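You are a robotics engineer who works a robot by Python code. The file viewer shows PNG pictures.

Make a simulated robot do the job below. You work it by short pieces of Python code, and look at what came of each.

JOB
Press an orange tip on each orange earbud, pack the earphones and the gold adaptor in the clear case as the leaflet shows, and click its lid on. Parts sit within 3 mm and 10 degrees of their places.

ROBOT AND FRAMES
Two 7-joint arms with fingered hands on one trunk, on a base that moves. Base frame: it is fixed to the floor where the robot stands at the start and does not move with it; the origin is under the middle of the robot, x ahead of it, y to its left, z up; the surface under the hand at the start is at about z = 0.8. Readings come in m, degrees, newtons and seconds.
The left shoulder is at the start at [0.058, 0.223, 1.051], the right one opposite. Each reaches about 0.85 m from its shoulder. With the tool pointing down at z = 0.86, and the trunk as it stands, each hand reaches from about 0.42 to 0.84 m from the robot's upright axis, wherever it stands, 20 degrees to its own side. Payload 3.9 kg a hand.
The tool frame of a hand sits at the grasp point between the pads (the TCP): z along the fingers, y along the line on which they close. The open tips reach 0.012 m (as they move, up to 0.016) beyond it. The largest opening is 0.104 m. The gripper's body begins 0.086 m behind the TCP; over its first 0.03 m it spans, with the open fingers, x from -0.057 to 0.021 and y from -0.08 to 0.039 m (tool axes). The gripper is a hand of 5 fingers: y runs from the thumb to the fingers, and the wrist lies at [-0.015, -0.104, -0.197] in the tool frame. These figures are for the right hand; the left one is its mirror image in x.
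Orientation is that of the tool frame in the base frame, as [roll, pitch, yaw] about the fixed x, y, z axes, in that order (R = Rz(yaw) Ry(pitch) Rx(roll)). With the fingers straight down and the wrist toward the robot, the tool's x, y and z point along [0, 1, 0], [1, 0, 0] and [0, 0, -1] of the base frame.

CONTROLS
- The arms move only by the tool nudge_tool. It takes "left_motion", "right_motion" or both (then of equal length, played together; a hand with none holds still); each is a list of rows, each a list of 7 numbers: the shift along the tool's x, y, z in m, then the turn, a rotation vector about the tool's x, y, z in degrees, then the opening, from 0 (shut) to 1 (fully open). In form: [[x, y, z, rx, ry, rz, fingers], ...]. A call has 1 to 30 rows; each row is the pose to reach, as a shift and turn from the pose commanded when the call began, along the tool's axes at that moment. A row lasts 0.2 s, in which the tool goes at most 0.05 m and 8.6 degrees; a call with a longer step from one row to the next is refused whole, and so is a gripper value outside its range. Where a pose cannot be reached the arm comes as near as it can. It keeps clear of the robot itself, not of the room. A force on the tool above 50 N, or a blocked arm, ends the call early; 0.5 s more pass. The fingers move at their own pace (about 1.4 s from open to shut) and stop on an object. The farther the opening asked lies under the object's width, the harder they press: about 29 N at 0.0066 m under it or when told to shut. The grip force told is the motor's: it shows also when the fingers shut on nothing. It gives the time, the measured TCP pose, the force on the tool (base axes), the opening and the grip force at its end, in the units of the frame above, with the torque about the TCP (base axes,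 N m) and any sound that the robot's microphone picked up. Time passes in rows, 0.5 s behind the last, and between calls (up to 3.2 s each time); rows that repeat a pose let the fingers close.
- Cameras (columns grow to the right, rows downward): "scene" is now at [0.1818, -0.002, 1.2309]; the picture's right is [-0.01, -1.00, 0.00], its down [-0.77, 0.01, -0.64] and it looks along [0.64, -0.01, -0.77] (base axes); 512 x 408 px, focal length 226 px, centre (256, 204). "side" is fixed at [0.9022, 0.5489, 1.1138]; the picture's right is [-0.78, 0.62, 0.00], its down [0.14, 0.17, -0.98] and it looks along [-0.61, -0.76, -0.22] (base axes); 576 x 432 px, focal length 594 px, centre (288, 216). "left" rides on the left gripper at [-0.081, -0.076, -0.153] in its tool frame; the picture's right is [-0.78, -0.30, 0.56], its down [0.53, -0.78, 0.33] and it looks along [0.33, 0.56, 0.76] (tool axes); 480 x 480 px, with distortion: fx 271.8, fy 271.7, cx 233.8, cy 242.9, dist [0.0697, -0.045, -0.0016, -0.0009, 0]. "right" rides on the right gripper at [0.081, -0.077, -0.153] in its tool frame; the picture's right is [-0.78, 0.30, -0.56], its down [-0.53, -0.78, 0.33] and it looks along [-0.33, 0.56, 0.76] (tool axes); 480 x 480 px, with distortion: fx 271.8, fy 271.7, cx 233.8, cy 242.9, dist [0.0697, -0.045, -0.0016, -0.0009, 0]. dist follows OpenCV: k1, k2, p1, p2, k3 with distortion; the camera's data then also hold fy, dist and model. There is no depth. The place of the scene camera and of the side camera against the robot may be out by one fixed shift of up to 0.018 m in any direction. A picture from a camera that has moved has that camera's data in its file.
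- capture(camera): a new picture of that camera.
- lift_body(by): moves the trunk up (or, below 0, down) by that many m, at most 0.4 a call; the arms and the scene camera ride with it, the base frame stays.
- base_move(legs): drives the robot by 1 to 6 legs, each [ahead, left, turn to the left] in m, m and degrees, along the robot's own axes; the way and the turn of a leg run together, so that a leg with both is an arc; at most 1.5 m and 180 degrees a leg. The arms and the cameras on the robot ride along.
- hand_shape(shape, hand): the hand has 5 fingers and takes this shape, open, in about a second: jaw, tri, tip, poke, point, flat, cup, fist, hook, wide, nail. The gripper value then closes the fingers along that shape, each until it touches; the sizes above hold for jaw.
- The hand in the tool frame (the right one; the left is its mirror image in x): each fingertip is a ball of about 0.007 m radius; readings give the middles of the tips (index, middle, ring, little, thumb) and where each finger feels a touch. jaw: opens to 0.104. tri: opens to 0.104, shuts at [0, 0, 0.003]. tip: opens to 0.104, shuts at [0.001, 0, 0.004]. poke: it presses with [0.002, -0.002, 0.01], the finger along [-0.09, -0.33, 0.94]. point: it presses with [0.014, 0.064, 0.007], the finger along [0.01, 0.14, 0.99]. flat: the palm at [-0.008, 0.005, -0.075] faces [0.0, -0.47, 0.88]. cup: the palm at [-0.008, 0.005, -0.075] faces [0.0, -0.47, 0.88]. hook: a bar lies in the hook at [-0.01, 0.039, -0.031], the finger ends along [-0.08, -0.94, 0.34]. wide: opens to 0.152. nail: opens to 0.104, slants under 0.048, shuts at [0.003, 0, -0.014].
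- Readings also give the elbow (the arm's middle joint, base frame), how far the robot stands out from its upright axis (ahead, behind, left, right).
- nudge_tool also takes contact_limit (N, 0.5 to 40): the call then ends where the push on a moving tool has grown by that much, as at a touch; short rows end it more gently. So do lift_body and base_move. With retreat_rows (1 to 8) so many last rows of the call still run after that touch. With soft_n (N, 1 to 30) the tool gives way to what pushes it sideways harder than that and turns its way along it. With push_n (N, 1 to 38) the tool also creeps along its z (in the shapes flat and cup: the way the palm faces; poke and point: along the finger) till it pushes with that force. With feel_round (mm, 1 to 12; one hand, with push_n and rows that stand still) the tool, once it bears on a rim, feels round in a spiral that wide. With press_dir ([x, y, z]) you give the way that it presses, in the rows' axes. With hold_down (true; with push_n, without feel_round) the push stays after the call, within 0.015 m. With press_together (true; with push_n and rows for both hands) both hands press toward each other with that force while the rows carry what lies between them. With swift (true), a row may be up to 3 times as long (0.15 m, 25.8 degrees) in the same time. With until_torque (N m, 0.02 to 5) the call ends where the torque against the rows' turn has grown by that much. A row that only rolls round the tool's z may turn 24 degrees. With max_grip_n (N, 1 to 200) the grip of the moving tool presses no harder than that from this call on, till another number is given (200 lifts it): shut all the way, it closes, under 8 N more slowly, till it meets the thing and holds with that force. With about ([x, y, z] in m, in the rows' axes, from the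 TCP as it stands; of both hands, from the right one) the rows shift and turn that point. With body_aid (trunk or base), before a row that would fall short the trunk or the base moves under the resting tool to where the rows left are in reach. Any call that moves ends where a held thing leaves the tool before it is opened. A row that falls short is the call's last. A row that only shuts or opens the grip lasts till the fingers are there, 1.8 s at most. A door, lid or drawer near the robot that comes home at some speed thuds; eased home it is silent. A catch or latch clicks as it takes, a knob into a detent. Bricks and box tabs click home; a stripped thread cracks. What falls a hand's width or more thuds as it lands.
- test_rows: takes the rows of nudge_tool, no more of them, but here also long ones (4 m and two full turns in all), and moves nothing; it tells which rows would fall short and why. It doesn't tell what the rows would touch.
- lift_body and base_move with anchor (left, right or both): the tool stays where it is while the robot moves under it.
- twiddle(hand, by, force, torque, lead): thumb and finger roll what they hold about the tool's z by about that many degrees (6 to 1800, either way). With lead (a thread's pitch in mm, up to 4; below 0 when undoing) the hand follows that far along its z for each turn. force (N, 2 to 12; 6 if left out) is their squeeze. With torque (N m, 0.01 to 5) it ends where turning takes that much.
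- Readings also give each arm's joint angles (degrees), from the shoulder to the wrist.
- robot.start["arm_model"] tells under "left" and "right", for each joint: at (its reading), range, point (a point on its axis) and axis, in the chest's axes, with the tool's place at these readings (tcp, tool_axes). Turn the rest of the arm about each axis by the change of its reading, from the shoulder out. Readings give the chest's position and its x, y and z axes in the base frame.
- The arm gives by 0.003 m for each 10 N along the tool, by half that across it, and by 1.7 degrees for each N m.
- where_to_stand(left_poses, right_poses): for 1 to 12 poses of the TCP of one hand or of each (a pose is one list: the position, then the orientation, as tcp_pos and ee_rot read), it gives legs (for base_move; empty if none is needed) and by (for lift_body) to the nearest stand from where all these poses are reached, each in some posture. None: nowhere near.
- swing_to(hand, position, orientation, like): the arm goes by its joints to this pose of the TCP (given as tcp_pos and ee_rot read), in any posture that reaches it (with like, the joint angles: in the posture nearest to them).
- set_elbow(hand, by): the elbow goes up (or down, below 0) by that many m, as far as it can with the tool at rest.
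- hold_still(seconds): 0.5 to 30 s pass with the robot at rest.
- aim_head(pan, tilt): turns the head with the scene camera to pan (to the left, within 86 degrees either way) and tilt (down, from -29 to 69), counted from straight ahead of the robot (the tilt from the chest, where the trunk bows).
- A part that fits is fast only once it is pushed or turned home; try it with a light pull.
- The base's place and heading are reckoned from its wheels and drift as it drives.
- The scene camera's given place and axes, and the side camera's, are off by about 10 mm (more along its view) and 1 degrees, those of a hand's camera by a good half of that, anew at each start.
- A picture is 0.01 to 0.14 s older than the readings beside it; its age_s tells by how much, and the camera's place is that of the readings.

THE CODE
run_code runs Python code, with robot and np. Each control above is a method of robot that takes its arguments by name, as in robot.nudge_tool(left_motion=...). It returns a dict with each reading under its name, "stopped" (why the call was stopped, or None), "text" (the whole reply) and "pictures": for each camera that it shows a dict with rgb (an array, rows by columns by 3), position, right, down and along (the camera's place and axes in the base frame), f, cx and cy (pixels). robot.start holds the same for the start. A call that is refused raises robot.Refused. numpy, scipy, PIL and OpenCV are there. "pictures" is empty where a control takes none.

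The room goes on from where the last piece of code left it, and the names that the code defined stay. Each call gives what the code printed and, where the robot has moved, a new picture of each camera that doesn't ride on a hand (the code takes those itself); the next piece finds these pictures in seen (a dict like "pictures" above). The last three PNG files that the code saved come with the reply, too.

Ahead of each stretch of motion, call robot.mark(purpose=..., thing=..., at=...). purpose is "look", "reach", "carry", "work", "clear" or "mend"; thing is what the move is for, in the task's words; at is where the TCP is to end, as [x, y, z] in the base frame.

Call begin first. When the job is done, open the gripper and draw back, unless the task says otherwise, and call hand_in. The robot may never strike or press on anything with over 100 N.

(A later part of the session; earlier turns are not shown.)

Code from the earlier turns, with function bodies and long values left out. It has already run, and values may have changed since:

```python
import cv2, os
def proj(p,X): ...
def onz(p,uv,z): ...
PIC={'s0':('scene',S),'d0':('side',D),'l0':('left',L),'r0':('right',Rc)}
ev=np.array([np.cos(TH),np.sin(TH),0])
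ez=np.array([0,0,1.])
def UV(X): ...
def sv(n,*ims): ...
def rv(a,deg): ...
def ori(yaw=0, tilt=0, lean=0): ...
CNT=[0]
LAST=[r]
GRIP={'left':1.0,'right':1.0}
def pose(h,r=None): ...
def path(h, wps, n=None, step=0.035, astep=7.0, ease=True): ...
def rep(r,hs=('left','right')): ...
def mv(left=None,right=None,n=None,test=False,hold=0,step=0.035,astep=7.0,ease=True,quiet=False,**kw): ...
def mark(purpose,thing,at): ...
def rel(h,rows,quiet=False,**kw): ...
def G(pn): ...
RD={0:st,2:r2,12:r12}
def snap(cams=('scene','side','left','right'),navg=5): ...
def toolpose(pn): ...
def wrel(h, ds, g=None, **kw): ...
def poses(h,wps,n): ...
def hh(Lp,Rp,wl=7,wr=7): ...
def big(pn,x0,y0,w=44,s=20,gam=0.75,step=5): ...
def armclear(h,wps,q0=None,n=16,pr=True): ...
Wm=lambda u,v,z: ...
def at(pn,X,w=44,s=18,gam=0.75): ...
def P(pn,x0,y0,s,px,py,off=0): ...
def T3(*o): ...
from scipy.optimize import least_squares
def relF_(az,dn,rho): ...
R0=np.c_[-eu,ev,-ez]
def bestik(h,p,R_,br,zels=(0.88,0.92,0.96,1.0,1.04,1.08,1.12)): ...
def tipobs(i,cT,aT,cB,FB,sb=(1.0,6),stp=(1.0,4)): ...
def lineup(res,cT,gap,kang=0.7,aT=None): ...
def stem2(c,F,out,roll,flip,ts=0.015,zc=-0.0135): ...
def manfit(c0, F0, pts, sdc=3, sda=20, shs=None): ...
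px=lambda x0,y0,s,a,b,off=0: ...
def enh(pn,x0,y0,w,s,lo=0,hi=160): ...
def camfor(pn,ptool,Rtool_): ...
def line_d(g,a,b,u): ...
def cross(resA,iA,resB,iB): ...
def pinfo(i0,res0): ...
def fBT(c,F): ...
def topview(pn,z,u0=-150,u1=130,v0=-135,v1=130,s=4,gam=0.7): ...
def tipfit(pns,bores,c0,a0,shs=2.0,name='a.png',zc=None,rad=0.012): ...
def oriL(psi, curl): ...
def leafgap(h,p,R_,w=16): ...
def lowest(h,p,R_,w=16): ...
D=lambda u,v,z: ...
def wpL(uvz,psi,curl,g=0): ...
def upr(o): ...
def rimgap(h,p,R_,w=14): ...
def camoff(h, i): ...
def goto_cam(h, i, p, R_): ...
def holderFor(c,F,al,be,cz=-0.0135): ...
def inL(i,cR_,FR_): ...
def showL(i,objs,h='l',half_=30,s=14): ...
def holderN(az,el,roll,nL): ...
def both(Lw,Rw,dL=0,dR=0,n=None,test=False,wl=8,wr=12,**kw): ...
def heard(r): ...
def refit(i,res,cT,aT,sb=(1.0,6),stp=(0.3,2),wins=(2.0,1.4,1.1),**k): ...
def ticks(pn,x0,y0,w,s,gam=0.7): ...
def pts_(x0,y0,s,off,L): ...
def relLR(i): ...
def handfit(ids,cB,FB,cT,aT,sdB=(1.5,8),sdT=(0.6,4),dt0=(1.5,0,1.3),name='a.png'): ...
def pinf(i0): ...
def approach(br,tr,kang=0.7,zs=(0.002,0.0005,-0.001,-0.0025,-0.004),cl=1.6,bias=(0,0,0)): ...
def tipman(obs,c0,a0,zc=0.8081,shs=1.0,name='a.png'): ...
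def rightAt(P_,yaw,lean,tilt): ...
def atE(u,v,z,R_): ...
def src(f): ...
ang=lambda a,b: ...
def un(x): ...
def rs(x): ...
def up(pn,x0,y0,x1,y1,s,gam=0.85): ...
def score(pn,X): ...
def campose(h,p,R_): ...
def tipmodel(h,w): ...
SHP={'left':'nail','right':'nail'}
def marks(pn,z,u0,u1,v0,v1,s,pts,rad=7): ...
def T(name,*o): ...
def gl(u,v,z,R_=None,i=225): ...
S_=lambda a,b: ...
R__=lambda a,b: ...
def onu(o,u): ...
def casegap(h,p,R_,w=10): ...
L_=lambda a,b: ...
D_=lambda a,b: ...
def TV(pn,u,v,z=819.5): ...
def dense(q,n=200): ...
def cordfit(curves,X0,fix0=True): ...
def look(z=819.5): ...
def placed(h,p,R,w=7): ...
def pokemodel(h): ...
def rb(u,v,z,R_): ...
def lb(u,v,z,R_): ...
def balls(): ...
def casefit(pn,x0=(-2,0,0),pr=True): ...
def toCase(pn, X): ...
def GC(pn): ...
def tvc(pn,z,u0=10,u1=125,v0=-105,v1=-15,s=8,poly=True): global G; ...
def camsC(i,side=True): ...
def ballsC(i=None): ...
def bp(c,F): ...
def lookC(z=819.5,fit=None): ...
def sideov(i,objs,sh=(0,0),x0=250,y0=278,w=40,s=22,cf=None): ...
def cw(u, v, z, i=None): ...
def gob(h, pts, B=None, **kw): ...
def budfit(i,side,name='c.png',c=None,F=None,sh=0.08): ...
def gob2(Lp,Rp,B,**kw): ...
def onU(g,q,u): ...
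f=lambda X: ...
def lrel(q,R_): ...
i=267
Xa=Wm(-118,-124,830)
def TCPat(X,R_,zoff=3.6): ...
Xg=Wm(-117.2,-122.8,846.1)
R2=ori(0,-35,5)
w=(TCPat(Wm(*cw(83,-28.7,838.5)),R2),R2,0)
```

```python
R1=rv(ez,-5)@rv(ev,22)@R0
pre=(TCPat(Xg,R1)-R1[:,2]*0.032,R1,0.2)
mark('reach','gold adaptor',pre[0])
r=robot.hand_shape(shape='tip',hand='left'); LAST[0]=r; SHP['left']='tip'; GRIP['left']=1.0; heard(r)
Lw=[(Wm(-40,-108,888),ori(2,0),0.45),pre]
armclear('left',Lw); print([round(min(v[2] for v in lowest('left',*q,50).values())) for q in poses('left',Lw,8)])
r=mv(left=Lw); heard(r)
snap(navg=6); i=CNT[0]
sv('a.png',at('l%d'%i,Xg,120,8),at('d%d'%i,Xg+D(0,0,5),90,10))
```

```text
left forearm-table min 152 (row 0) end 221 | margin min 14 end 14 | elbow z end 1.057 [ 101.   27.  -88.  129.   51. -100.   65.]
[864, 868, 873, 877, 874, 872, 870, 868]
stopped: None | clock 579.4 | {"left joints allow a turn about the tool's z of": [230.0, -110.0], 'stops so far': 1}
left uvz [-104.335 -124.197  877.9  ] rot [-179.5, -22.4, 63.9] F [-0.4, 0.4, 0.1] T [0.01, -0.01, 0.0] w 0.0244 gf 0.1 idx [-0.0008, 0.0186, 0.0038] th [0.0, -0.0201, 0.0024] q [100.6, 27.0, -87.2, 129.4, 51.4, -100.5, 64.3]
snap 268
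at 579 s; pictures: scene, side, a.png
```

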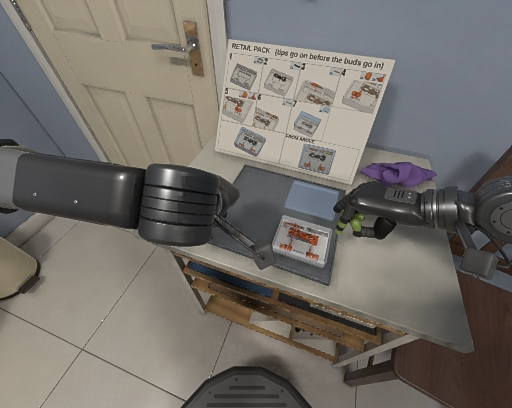

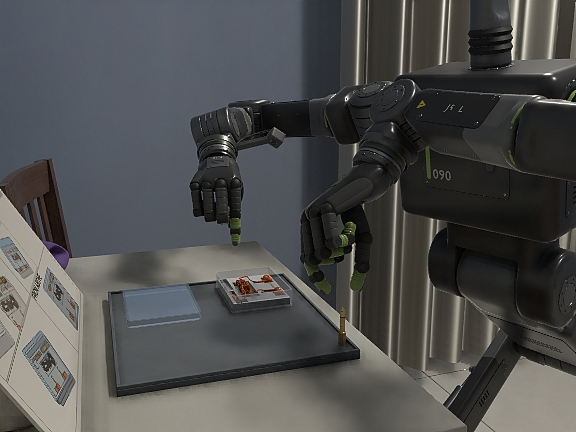

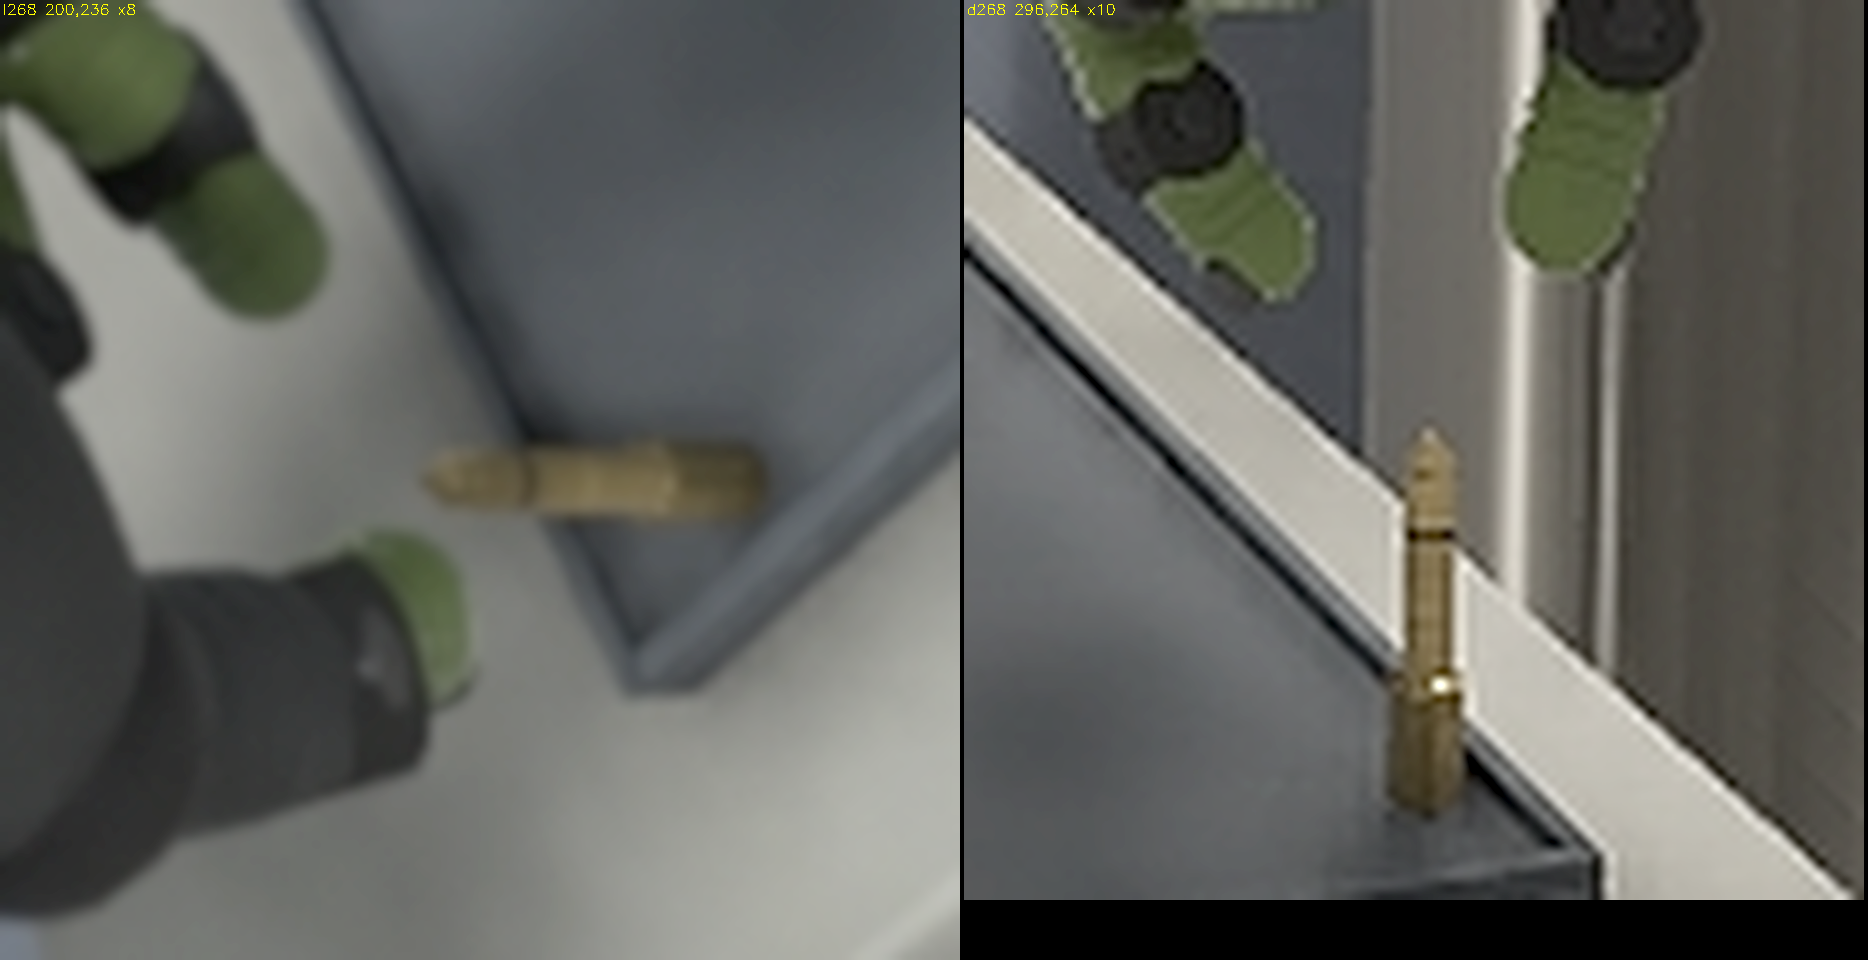

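```python
def adpose(i,lp,dp,fd,Xf0):
    # lp/dp: lists of (height above foot in mm, pixel); fd: side pixels of index and thumb balls
    pc,Rc=toolpose('l%d'%i); ft=np.array(RD[i]['left_fingertips'])[[0,4]]; gl_,gd_=G('l%d'%i),G('d%d'%i)
    def rs(x):
        Xf=Xf0+x[:3]/1000; r_=[x[:3]/2.5,x[3:5]/1.5]
        for h_,q,sd in lp: r_.append((proj(gl_,Xf+ez*h_/1000)[0]-q)/sd)
        for h_,q,sd in dp: r_.append((proj(gd_,Xf+ez*h_/1000)[0]+x[3:5]-q)/sd)
        for f,q in zip(ft,fd): r_.append((proj(gd_,pc+Rc@f)[0]+x[3:5]-q)/0.4)
        return np.concatenate(r_)
    z=least_squares(rs,np.zeros(5)); print(z.x.round(2),z.fun.round(1)); C=np.linalg.inv(z.jac.T@z.jac); print('sd',np.sqrt(np.diag(C))[:3].round(2))
    return Xf0+z.x[:3]/1000
L_=lambda a,b:px(200,236,8,a,b); D_=lambda a,b:px(296,264,10,a,b,964)
Xf=adpose(268,[(46.6,L_(423,481),0.4),(34.4,L_(510,481),0.6),(0,L_(742,481),0.6)],[(46.6,D_(1429,428),0.3),(34.4,D_(1430,528),0.4),(0,D_(1425,800),0.5)],[D_(1258,243),D_(1568,213)],Wm(-117.2,-122.8,808.1))
print(UV(Xf)*1000); pc,Rc=toolpose('l268'); print('in tool',Rc.T@(Xf+ez*0.038-pc)*1000, 'cam TCP',UV(pc)*1000)
```

```text
[ 0.36 -0.6   0.67  1.06  0.36] [ 0.1 -0.2  0.3  0.7  0.2 -1.1 -0.9  0.5 -0.6  0.6 -0.6  1.4  0.6  0.4 -0.1  0.3 -0.2 -1.9  1.  -0.8 -1.7]
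sd [0.34 0.29 0.31]
[-116.767 -122.253  808.772]
in tool [-1.06  -0.227 34.839] cam TCP [-104.469 -122.872  879.38 ]
at 579 s; pictures: none, as the robot has not moved
```

```python
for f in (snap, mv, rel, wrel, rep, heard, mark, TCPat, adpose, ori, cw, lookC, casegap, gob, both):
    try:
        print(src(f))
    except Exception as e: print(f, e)
print(pose('left'), pose('right'), GRIP, SHP)
```

```text
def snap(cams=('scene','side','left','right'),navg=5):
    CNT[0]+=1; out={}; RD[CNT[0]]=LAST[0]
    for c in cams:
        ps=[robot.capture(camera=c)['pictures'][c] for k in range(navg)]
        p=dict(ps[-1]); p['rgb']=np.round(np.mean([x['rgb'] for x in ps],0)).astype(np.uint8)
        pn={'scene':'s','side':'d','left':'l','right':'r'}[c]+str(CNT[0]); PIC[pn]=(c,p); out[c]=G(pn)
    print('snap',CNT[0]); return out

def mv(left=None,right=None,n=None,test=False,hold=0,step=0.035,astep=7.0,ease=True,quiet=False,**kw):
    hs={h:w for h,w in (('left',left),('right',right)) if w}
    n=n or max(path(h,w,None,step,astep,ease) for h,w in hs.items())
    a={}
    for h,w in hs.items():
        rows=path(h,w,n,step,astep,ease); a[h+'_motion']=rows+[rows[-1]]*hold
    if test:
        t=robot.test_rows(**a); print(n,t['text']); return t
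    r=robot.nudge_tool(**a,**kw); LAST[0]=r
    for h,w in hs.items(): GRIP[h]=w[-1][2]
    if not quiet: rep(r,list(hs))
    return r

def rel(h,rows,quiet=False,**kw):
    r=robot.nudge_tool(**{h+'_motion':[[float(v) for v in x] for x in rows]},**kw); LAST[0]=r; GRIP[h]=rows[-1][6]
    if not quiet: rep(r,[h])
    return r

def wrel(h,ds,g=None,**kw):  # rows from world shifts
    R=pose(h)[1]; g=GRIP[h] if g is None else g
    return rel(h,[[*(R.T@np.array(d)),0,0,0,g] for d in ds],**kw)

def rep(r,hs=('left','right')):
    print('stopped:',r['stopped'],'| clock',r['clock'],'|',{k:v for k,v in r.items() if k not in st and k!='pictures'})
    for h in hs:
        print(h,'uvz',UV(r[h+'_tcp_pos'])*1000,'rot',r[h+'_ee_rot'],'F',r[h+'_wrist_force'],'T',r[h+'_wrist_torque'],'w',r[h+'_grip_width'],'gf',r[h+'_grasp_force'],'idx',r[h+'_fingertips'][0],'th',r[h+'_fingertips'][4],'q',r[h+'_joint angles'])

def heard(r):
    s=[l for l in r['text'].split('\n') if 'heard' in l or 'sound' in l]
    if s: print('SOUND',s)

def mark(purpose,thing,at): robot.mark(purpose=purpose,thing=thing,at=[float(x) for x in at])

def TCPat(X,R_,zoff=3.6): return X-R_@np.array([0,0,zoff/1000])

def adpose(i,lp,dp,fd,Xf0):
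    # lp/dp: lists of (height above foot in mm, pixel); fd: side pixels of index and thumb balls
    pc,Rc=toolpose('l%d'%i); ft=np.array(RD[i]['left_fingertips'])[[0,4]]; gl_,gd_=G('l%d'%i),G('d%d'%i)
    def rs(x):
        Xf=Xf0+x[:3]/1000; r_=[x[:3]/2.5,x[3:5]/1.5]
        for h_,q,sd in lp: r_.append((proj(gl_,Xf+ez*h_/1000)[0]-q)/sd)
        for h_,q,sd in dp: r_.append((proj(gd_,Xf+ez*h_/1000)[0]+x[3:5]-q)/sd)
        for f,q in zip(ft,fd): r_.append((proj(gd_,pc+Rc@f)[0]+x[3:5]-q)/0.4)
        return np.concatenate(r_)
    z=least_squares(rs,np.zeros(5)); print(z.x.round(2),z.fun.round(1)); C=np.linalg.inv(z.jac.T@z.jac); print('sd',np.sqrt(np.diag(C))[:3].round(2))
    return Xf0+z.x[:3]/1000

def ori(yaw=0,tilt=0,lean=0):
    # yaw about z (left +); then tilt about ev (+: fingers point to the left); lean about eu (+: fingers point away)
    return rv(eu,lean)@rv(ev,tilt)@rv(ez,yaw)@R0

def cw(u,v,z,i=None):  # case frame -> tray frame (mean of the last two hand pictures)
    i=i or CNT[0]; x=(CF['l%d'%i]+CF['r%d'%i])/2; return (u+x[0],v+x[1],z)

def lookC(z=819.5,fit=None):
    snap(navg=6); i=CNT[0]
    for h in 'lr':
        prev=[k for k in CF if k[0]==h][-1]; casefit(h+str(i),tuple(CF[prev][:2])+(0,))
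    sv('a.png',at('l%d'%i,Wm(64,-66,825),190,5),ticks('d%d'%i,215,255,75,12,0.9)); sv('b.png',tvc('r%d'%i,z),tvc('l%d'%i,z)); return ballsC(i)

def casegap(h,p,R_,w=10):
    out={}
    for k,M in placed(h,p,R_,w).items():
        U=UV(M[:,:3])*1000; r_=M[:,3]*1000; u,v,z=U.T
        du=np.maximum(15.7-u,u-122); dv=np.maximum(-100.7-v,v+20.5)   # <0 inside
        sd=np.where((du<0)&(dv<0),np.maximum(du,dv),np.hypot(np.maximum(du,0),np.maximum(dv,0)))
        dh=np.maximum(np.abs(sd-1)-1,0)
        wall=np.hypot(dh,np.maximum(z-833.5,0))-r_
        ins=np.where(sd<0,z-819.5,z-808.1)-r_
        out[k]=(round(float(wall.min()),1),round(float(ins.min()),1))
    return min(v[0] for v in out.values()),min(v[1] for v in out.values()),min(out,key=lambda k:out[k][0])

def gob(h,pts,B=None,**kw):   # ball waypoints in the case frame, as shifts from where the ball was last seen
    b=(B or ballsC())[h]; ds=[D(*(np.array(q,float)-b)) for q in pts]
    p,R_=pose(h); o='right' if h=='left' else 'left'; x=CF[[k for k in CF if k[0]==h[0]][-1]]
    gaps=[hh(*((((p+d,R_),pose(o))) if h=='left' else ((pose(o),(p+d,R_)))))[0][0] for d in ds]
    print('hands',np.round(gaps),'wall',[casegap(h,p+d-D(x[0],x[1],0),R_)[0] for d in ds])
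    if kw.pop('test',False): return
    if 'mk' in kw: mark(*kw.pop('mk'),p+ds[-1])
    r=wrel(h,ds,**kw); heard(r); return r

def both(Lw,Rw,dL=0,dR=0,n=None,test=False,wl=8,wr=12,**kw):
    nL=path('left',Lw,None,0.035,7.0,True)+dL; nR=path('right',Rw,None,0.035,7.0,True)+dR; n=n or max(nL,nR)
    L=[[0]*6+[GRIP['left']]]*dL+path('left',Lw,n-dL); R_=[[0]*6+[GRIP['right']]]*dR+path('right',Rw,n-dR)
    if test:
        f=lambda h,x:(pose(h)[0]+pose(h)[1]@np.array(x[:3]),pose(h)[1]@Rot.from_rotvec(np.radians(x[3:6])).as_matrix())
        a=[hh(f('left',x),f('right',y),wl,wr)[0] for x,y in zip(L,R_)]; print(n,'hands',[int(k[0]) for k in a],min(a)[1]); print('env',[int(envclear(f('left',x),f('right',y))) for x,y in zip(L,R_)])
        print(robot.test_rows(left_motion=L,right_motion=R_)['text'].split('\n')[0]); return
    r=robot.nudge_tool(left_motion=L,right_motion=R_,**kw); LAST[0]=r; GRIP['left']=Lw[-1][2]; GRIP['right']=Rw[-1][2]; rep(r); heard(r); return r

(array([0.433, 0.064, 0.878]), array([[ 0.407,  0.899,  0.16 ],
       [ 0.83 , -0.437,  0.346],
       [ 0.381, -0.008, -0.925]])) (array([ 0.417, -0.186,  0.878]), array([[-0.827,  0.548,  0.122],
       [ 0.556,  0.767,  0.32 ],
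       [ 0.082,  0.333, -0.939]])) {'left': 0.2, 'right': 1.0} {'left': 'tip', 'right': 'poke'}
at 579 s; pictures: none, as the robot has not moved
```

```python
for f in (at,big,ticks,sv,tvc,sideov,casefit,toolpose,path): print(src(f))
snap(navg=6); i=CNT[0]
Xf=Wm(-116.8,-122.3,808.8)
sv('a.png',at('l%d'%i,Xf+ez*0.03,160,5),at('d%d'%i,Xf+ez*0.035,100,8))
sv('b.png',PIC['s%d'%i][1]['rgb'],PIC['r%d'%i][1]['rgb'])
```

```text
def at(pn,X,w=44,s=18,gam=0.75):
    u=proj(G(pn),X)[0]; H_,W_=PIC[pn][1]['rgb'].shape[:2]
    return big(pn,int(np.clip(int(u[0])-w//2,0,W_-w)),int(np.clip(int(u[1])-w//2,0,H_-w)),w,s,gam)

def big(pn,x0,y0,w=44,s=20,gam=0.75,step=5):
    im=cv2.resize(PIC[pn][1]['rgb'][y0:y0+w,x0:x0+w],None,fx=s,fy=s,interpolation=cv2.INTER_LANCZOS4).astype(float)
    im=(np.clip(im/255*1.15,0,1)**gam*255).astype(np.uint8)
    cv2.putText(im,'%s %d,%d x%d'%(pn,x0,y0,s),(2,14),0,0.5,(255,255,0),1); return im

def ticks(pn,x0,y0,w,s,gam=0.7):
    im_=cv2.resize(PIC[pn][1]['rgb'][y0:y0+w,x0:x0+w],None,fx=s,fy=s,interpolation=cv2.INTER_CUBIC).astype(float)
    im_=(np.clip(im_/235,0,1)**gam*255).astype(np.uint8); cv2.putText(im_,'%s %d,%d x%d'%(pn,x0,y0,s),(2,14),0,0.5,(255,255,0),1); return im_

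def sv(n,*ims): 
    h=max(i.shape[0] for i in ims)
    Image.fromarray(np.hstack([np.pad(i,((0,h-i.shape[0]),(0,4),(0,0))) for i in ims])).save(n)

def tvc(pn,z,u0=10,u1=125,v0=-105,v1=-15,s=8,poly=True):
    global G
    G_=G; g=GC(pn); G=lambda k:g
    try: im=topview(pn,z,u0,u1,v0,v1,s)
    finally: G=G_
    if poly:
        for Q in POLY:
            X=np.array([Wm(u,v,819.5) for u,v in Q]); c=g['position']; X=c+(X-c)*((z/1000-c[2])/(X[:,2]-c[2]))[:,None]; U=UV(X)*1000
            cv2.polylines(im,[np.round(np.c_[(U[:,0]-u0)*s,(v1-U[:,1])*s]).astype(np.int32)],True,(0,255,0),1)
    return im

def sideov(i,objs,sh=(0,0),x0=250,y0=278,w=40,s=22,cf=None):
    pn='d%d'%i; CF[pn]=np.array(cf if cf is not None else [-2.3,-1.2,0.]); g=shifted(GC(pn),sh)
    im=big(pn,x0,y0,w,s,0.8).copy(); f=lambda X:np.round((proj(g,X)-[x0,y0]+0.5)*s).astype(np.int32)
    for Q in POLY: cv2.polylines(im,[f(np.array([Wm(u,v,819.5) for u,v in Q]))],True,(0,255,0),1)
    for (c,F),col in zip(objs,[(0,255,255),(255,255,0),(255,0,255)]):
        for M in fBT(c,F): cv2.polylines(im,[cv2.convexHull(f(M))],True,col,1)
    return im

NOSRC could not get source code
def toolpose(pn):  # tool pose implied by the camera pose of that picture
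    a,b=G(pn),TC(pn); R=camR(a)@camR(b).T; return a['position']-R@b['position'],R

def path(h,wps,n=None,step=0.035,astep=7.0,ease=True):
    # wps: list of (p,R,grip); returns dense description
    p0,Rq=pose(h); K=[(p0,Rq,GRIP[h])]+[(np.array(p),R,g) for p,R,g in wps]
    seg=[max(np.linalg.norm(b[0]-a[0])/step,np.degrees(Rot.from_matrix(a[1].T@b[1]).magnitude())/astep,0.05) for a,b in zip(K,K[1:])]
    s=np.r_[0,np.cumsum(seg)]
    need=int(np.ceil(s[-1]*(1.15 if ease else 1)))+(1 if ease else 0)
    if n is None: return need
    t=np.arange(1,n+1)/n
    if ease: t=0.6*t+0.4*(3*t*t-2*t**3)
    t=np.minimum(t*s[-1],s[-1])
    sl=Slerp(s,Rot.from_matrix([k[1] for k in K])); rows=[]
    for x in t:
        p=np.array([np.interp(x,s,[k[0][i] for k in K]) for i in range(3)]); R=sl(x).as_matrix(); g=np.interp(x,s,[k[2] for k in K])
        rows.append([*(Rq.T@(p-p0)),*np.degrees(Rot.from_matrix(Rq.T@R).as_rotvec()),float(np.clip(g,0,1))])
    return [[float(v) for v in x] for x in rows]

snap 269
at 579 s; pictures: a.png, b.png
```

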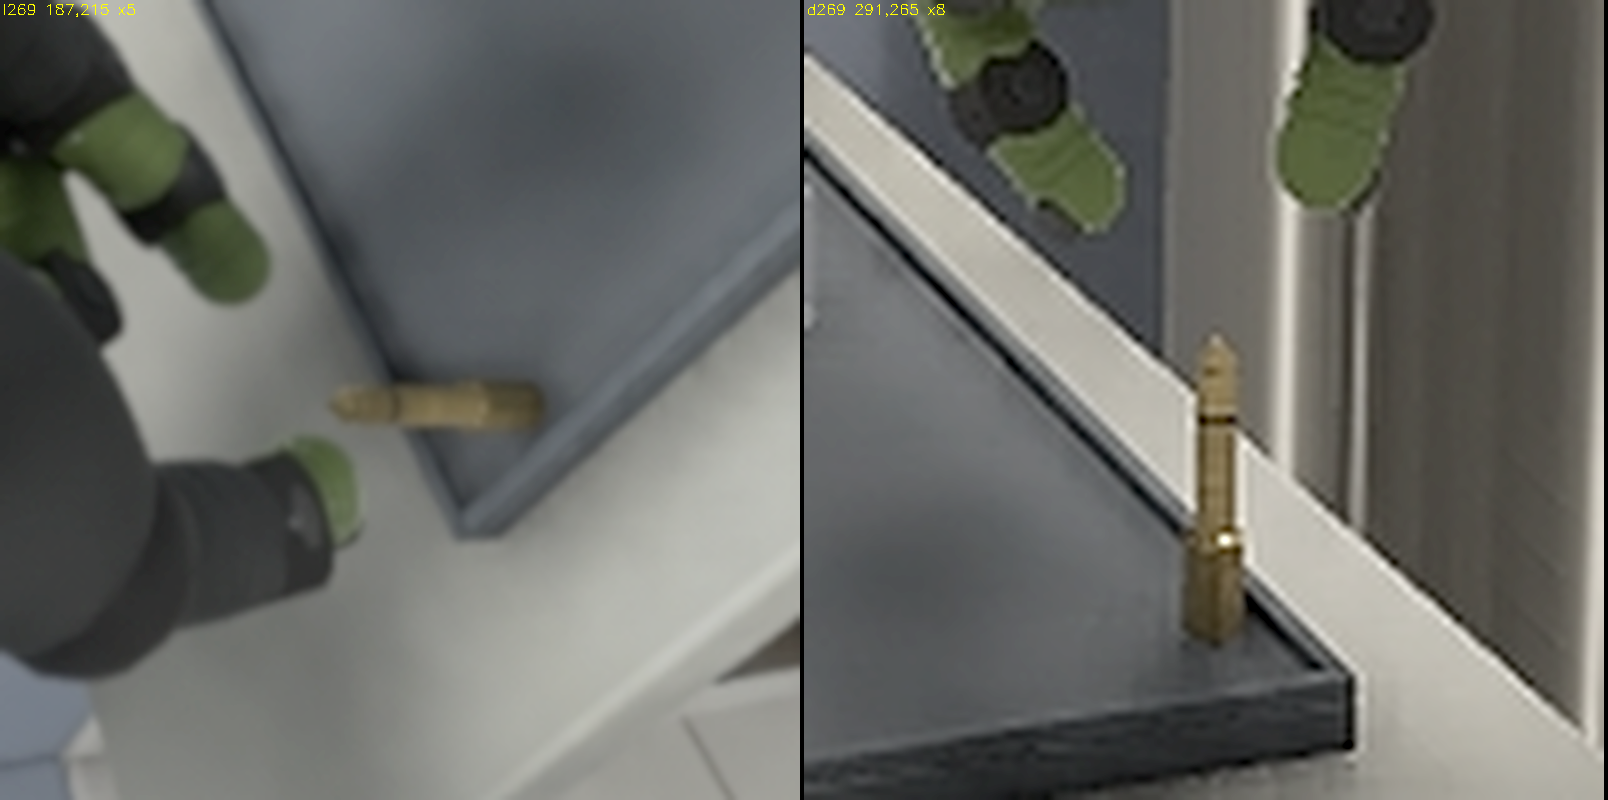

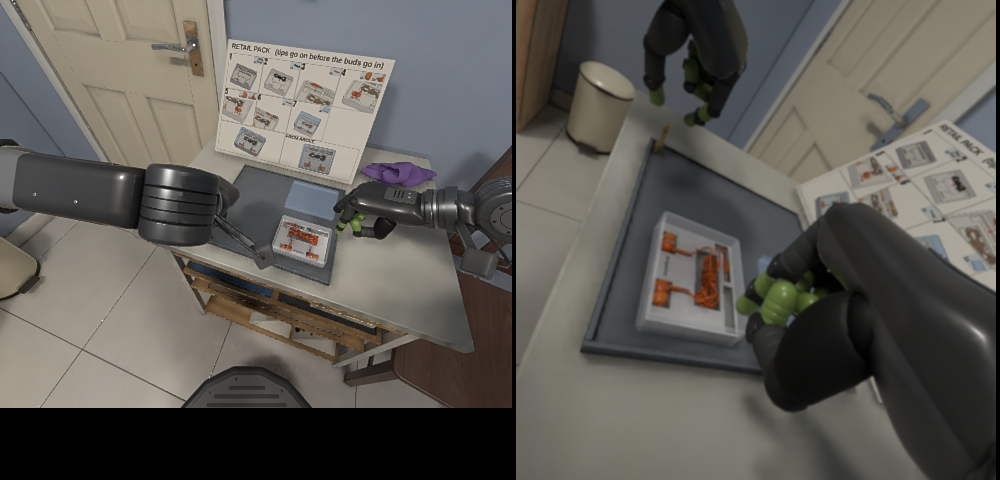

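```python
p,R_=pose('left'); d=np.array([-0.7,0.5,31.4])/1000
mark('reach','gold adaptor',p+R_@d)
ts=[0.25,0.55,0.82,1.0]
r=rel('left',[[*(d*t),0,0,0,0.2-0.05*t] for t in ts]); heard(r)
snap(navg=6); i=CNT[0]
sv('a.png',at('l%d'%i,Xf+ez*0.03,100,8),at('d%d'%i,Xf+ez*0.035,66,12))
```

```text
stopped: None | clock 580.6 | {"left joints allow a turn about the tool's z of": [230.0, -100.0], 'stops so far': 1}
left uvz [-116.723 -122.251  849.9  ] rot [-179.5, -22.3, 64.0] F [-0.2, -0.8, 0.7] T [-0.02, 0.0, 0.0] w 0.0137 gf 0.2 idx [-0.0002, 0.0148, 0.0041] th [0.0002, -0.0158, 0.0029] q [97.3, 29.2, -90.2, 129.7, 46.3, -97.9, 64.0]
snap 270
at 581 s; pictures: scene, side, a.png
```

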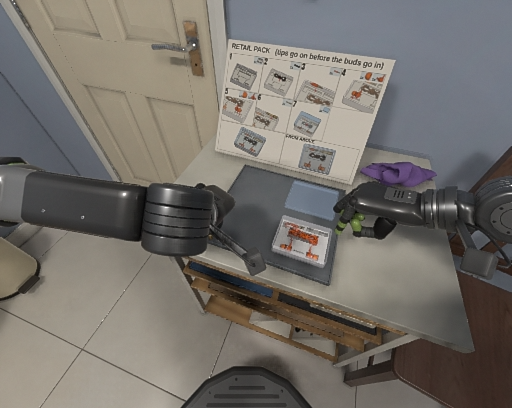

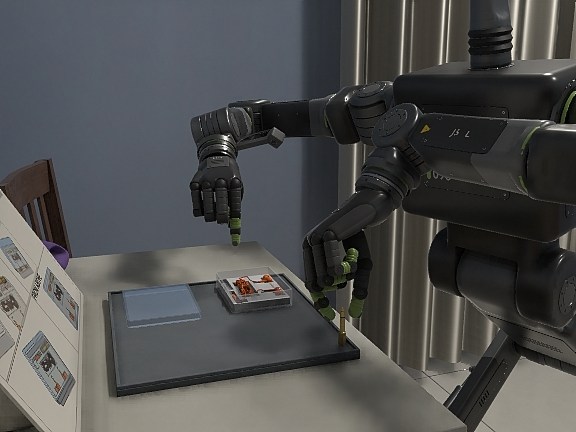

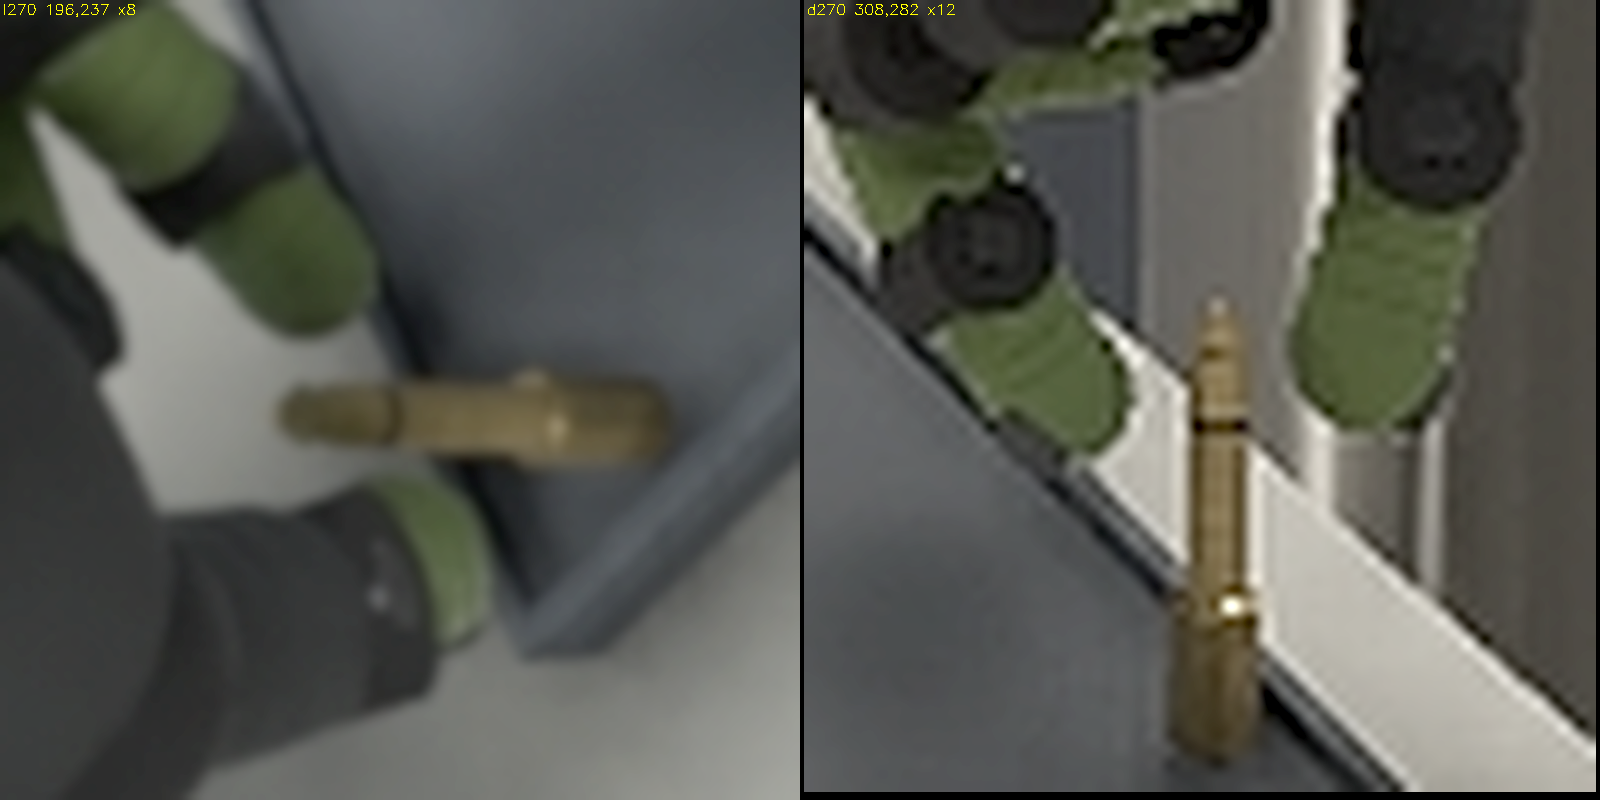

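```python
lpx=lambda x,y:np.array([196+x/8-0.5,237+y/8-0.5]); dpx=lambda x,y:np.array([308+(x-804)/12-0.5,282+y/12-0.5])
Xf2=adpose(270,[(34.4,lpx(377,415),0.8),(46.0,lpx(283,412),1.0),(0,lpx(637,415),1.0)],[(34.4,dpx(1220,424),0.3),(46.6,dpx(1219,297),0.5),(0,dpx(1216,750),0.5)],[dpx(1068,393),dpx(1365,360)],Xf)
pc,Rc=toolpose('l270'); print(UV(Xf2)*1000, Rc.T@(Xf2+ez*0.038-pc)*1000)
ft=np.array(RD[270]['left_fingertips'])[[0,4]]; print(ft, [ (proj(G('l270'),pc+Rc@f)[0]-[196,237]+0.5)*8 for f in ft])
print([ (proj(G('l270'),Xf2+ez*h/1000)[0]-[196,237]+0.5)*8 for h in (0,15,34.4,38,46.6)])
```

```text
[-0.19  0.8  -1.06  0.3  -0.24] [-0.1  0.3 -0.4  0.2 -0.2 -0.  -0.2 -1.2  0.   1.3  0.4 -0.2 -0.5  0.4  1.3 -0.5 -0.3 -0.1  1.1  0.3 -1.1]
sd [0.45 0.4  0.34]
[-117.479 -122.765  807.739] [ 0.171 -0.574  4.586]
[[-0.     0.015  0.004]
 [ 0.    -0.016  0.003]] [array([296.889, 269.074]), array([387.417, 563.284])]
[array([647.624, 418.512]), array([535.663, 416.521]), array([376.782, 413.874]), array([345.339, 413.377]), array([267.476, 412.181])]
at 581 s; pictures: none, as the robot has not moved
```

```python
p,R_=pose('left'); d=R_.T@D(0,0,-1.3)
mark('reach','gold adaptor',p+R_@d)
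r=rel('left',[[*d,0,0,0,0.1]]+[[*d,0,0,0,0.0]]*5,max_grip_n=7); heard(r)
snap(navg=6); i=CNT[0]
sv('a.png',at('l%d'%i,Xf+ez*0.03,100,8),at('d%d'%i,Xf+ez*0.035,66,12)); print([l for l in r['text'].split('\n') if 'touch' in l or 'feel' in l])
```

```text
stopped: stopped in row 6 (left hand): the held thing left the tool; the commanded pose is now the measured one | clock 582.6 | {'left_mean force': [-0.24, -0.01, 0.35], 'right_mean force': [0.1, -0.2, 0.01], "left joints allow a turn about the tool's z of": [230.0, -100.0], 'stops so far': 1, 'stopped in row 6 (left hand)': 'the held thing left the tool; the commanded pose is now the measured one'}
left uvz [-115.671 -121.639  848.3  ] rot [-179.5, -22.3, 64.0] F [-0.5, 0.4, 0.4] T [-0.03, 0.0, -0.01] w 0.0 gf 4.4 idx [-0.0018, 0.0057, 0.0035] th [-0.0001, -0.0067, 0.0034] q [97.1, 29.2, -90.4, 129.7, 46.0, -97.8, 64.1]
snap 271
[]
at 583 s; pictures: scene, side, a.png
```

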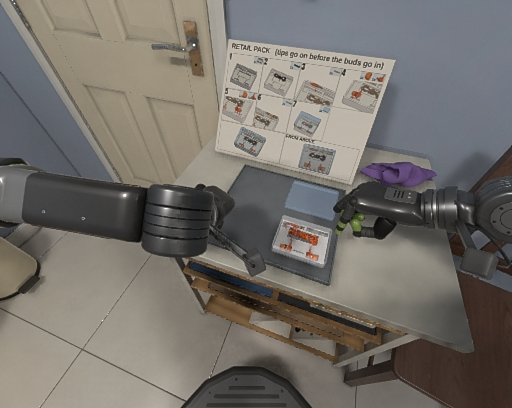

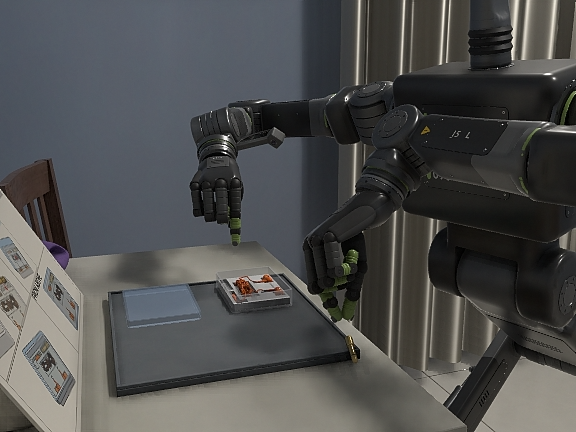

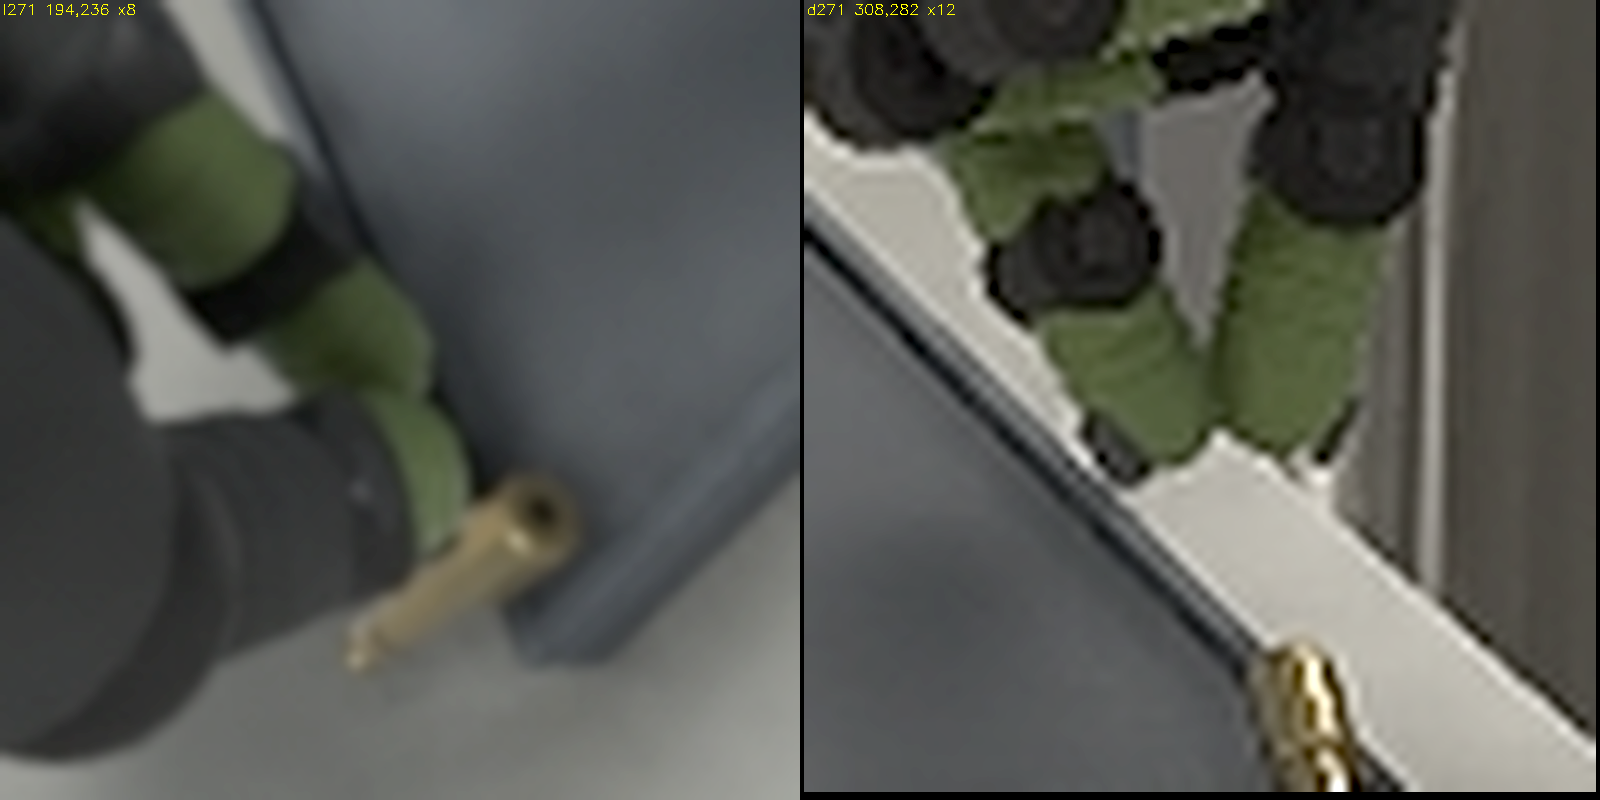

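```python
snap(navg=6); i=CNT[0]
sv('a.png',PIC['l%d'%i][1]['rgb'],PIC['r%d'%i][1]['rgb'],PIC['d%d'%i][1]['rgb'])
sv('b.png',at('l%d'%i,Xf,160,5),at('d%d'%i,Xf,100,8))
```

```text
snap 272
at 583 s; pictures: a.png, b.png
```

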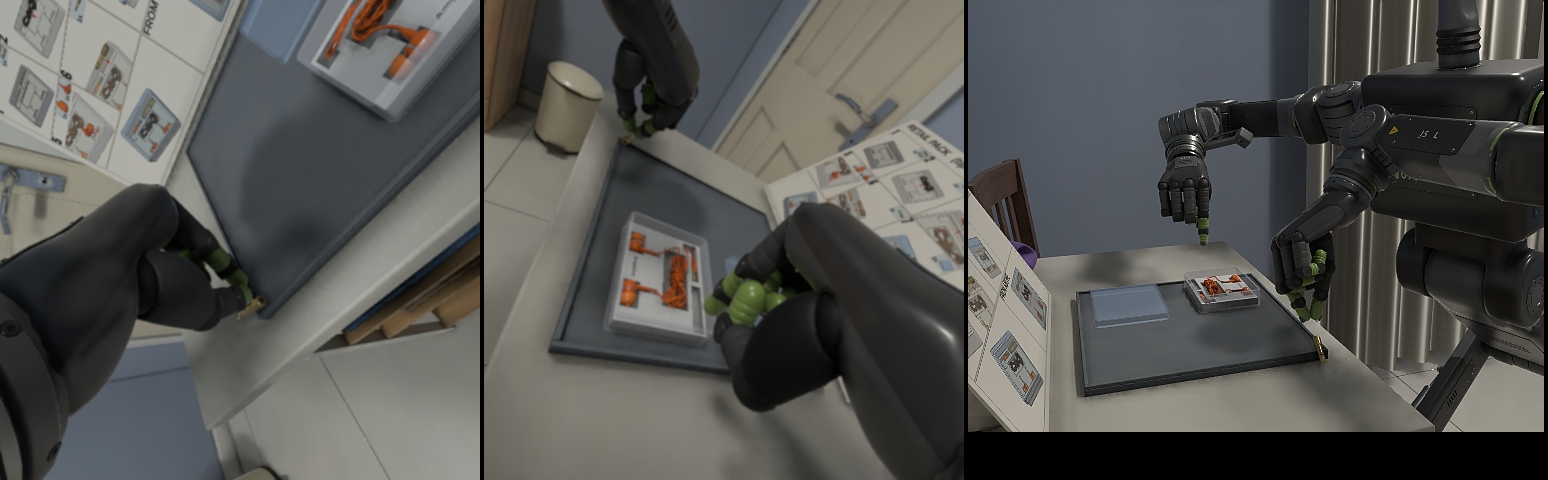

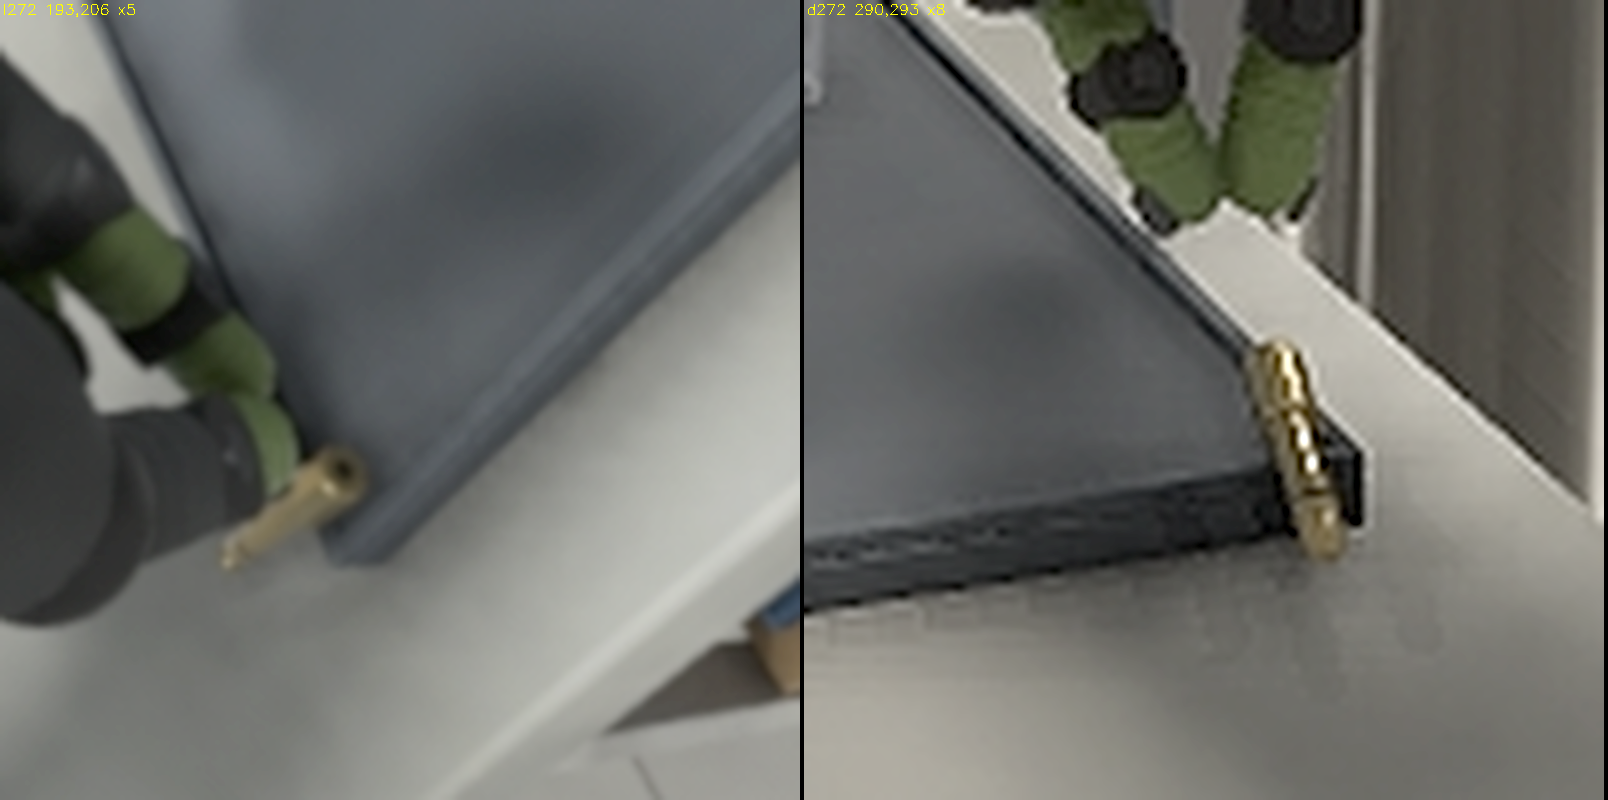

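```python
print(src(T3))
r=robot.hold_still(seconds=1.0); LAST[0]=r; heard(r)
snap(navg=8); i=CNT[0]
sv('b.png',at('l%d'%i,Wm(-145,-125,810),60,13),at('d%d'%i,Wm(-145,-125,810),44,18))
sv('a.png',at('r%d'%i,Wm(-145,-125,810),44,18),at('s%d'%i,Wm(-145,-125,810),44,18))
```

```text
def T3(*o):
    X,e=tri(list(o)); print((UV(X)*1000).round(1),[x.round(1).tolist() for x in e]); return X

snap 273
at 584 s; pictures: scene, side, b.png, a.png
```

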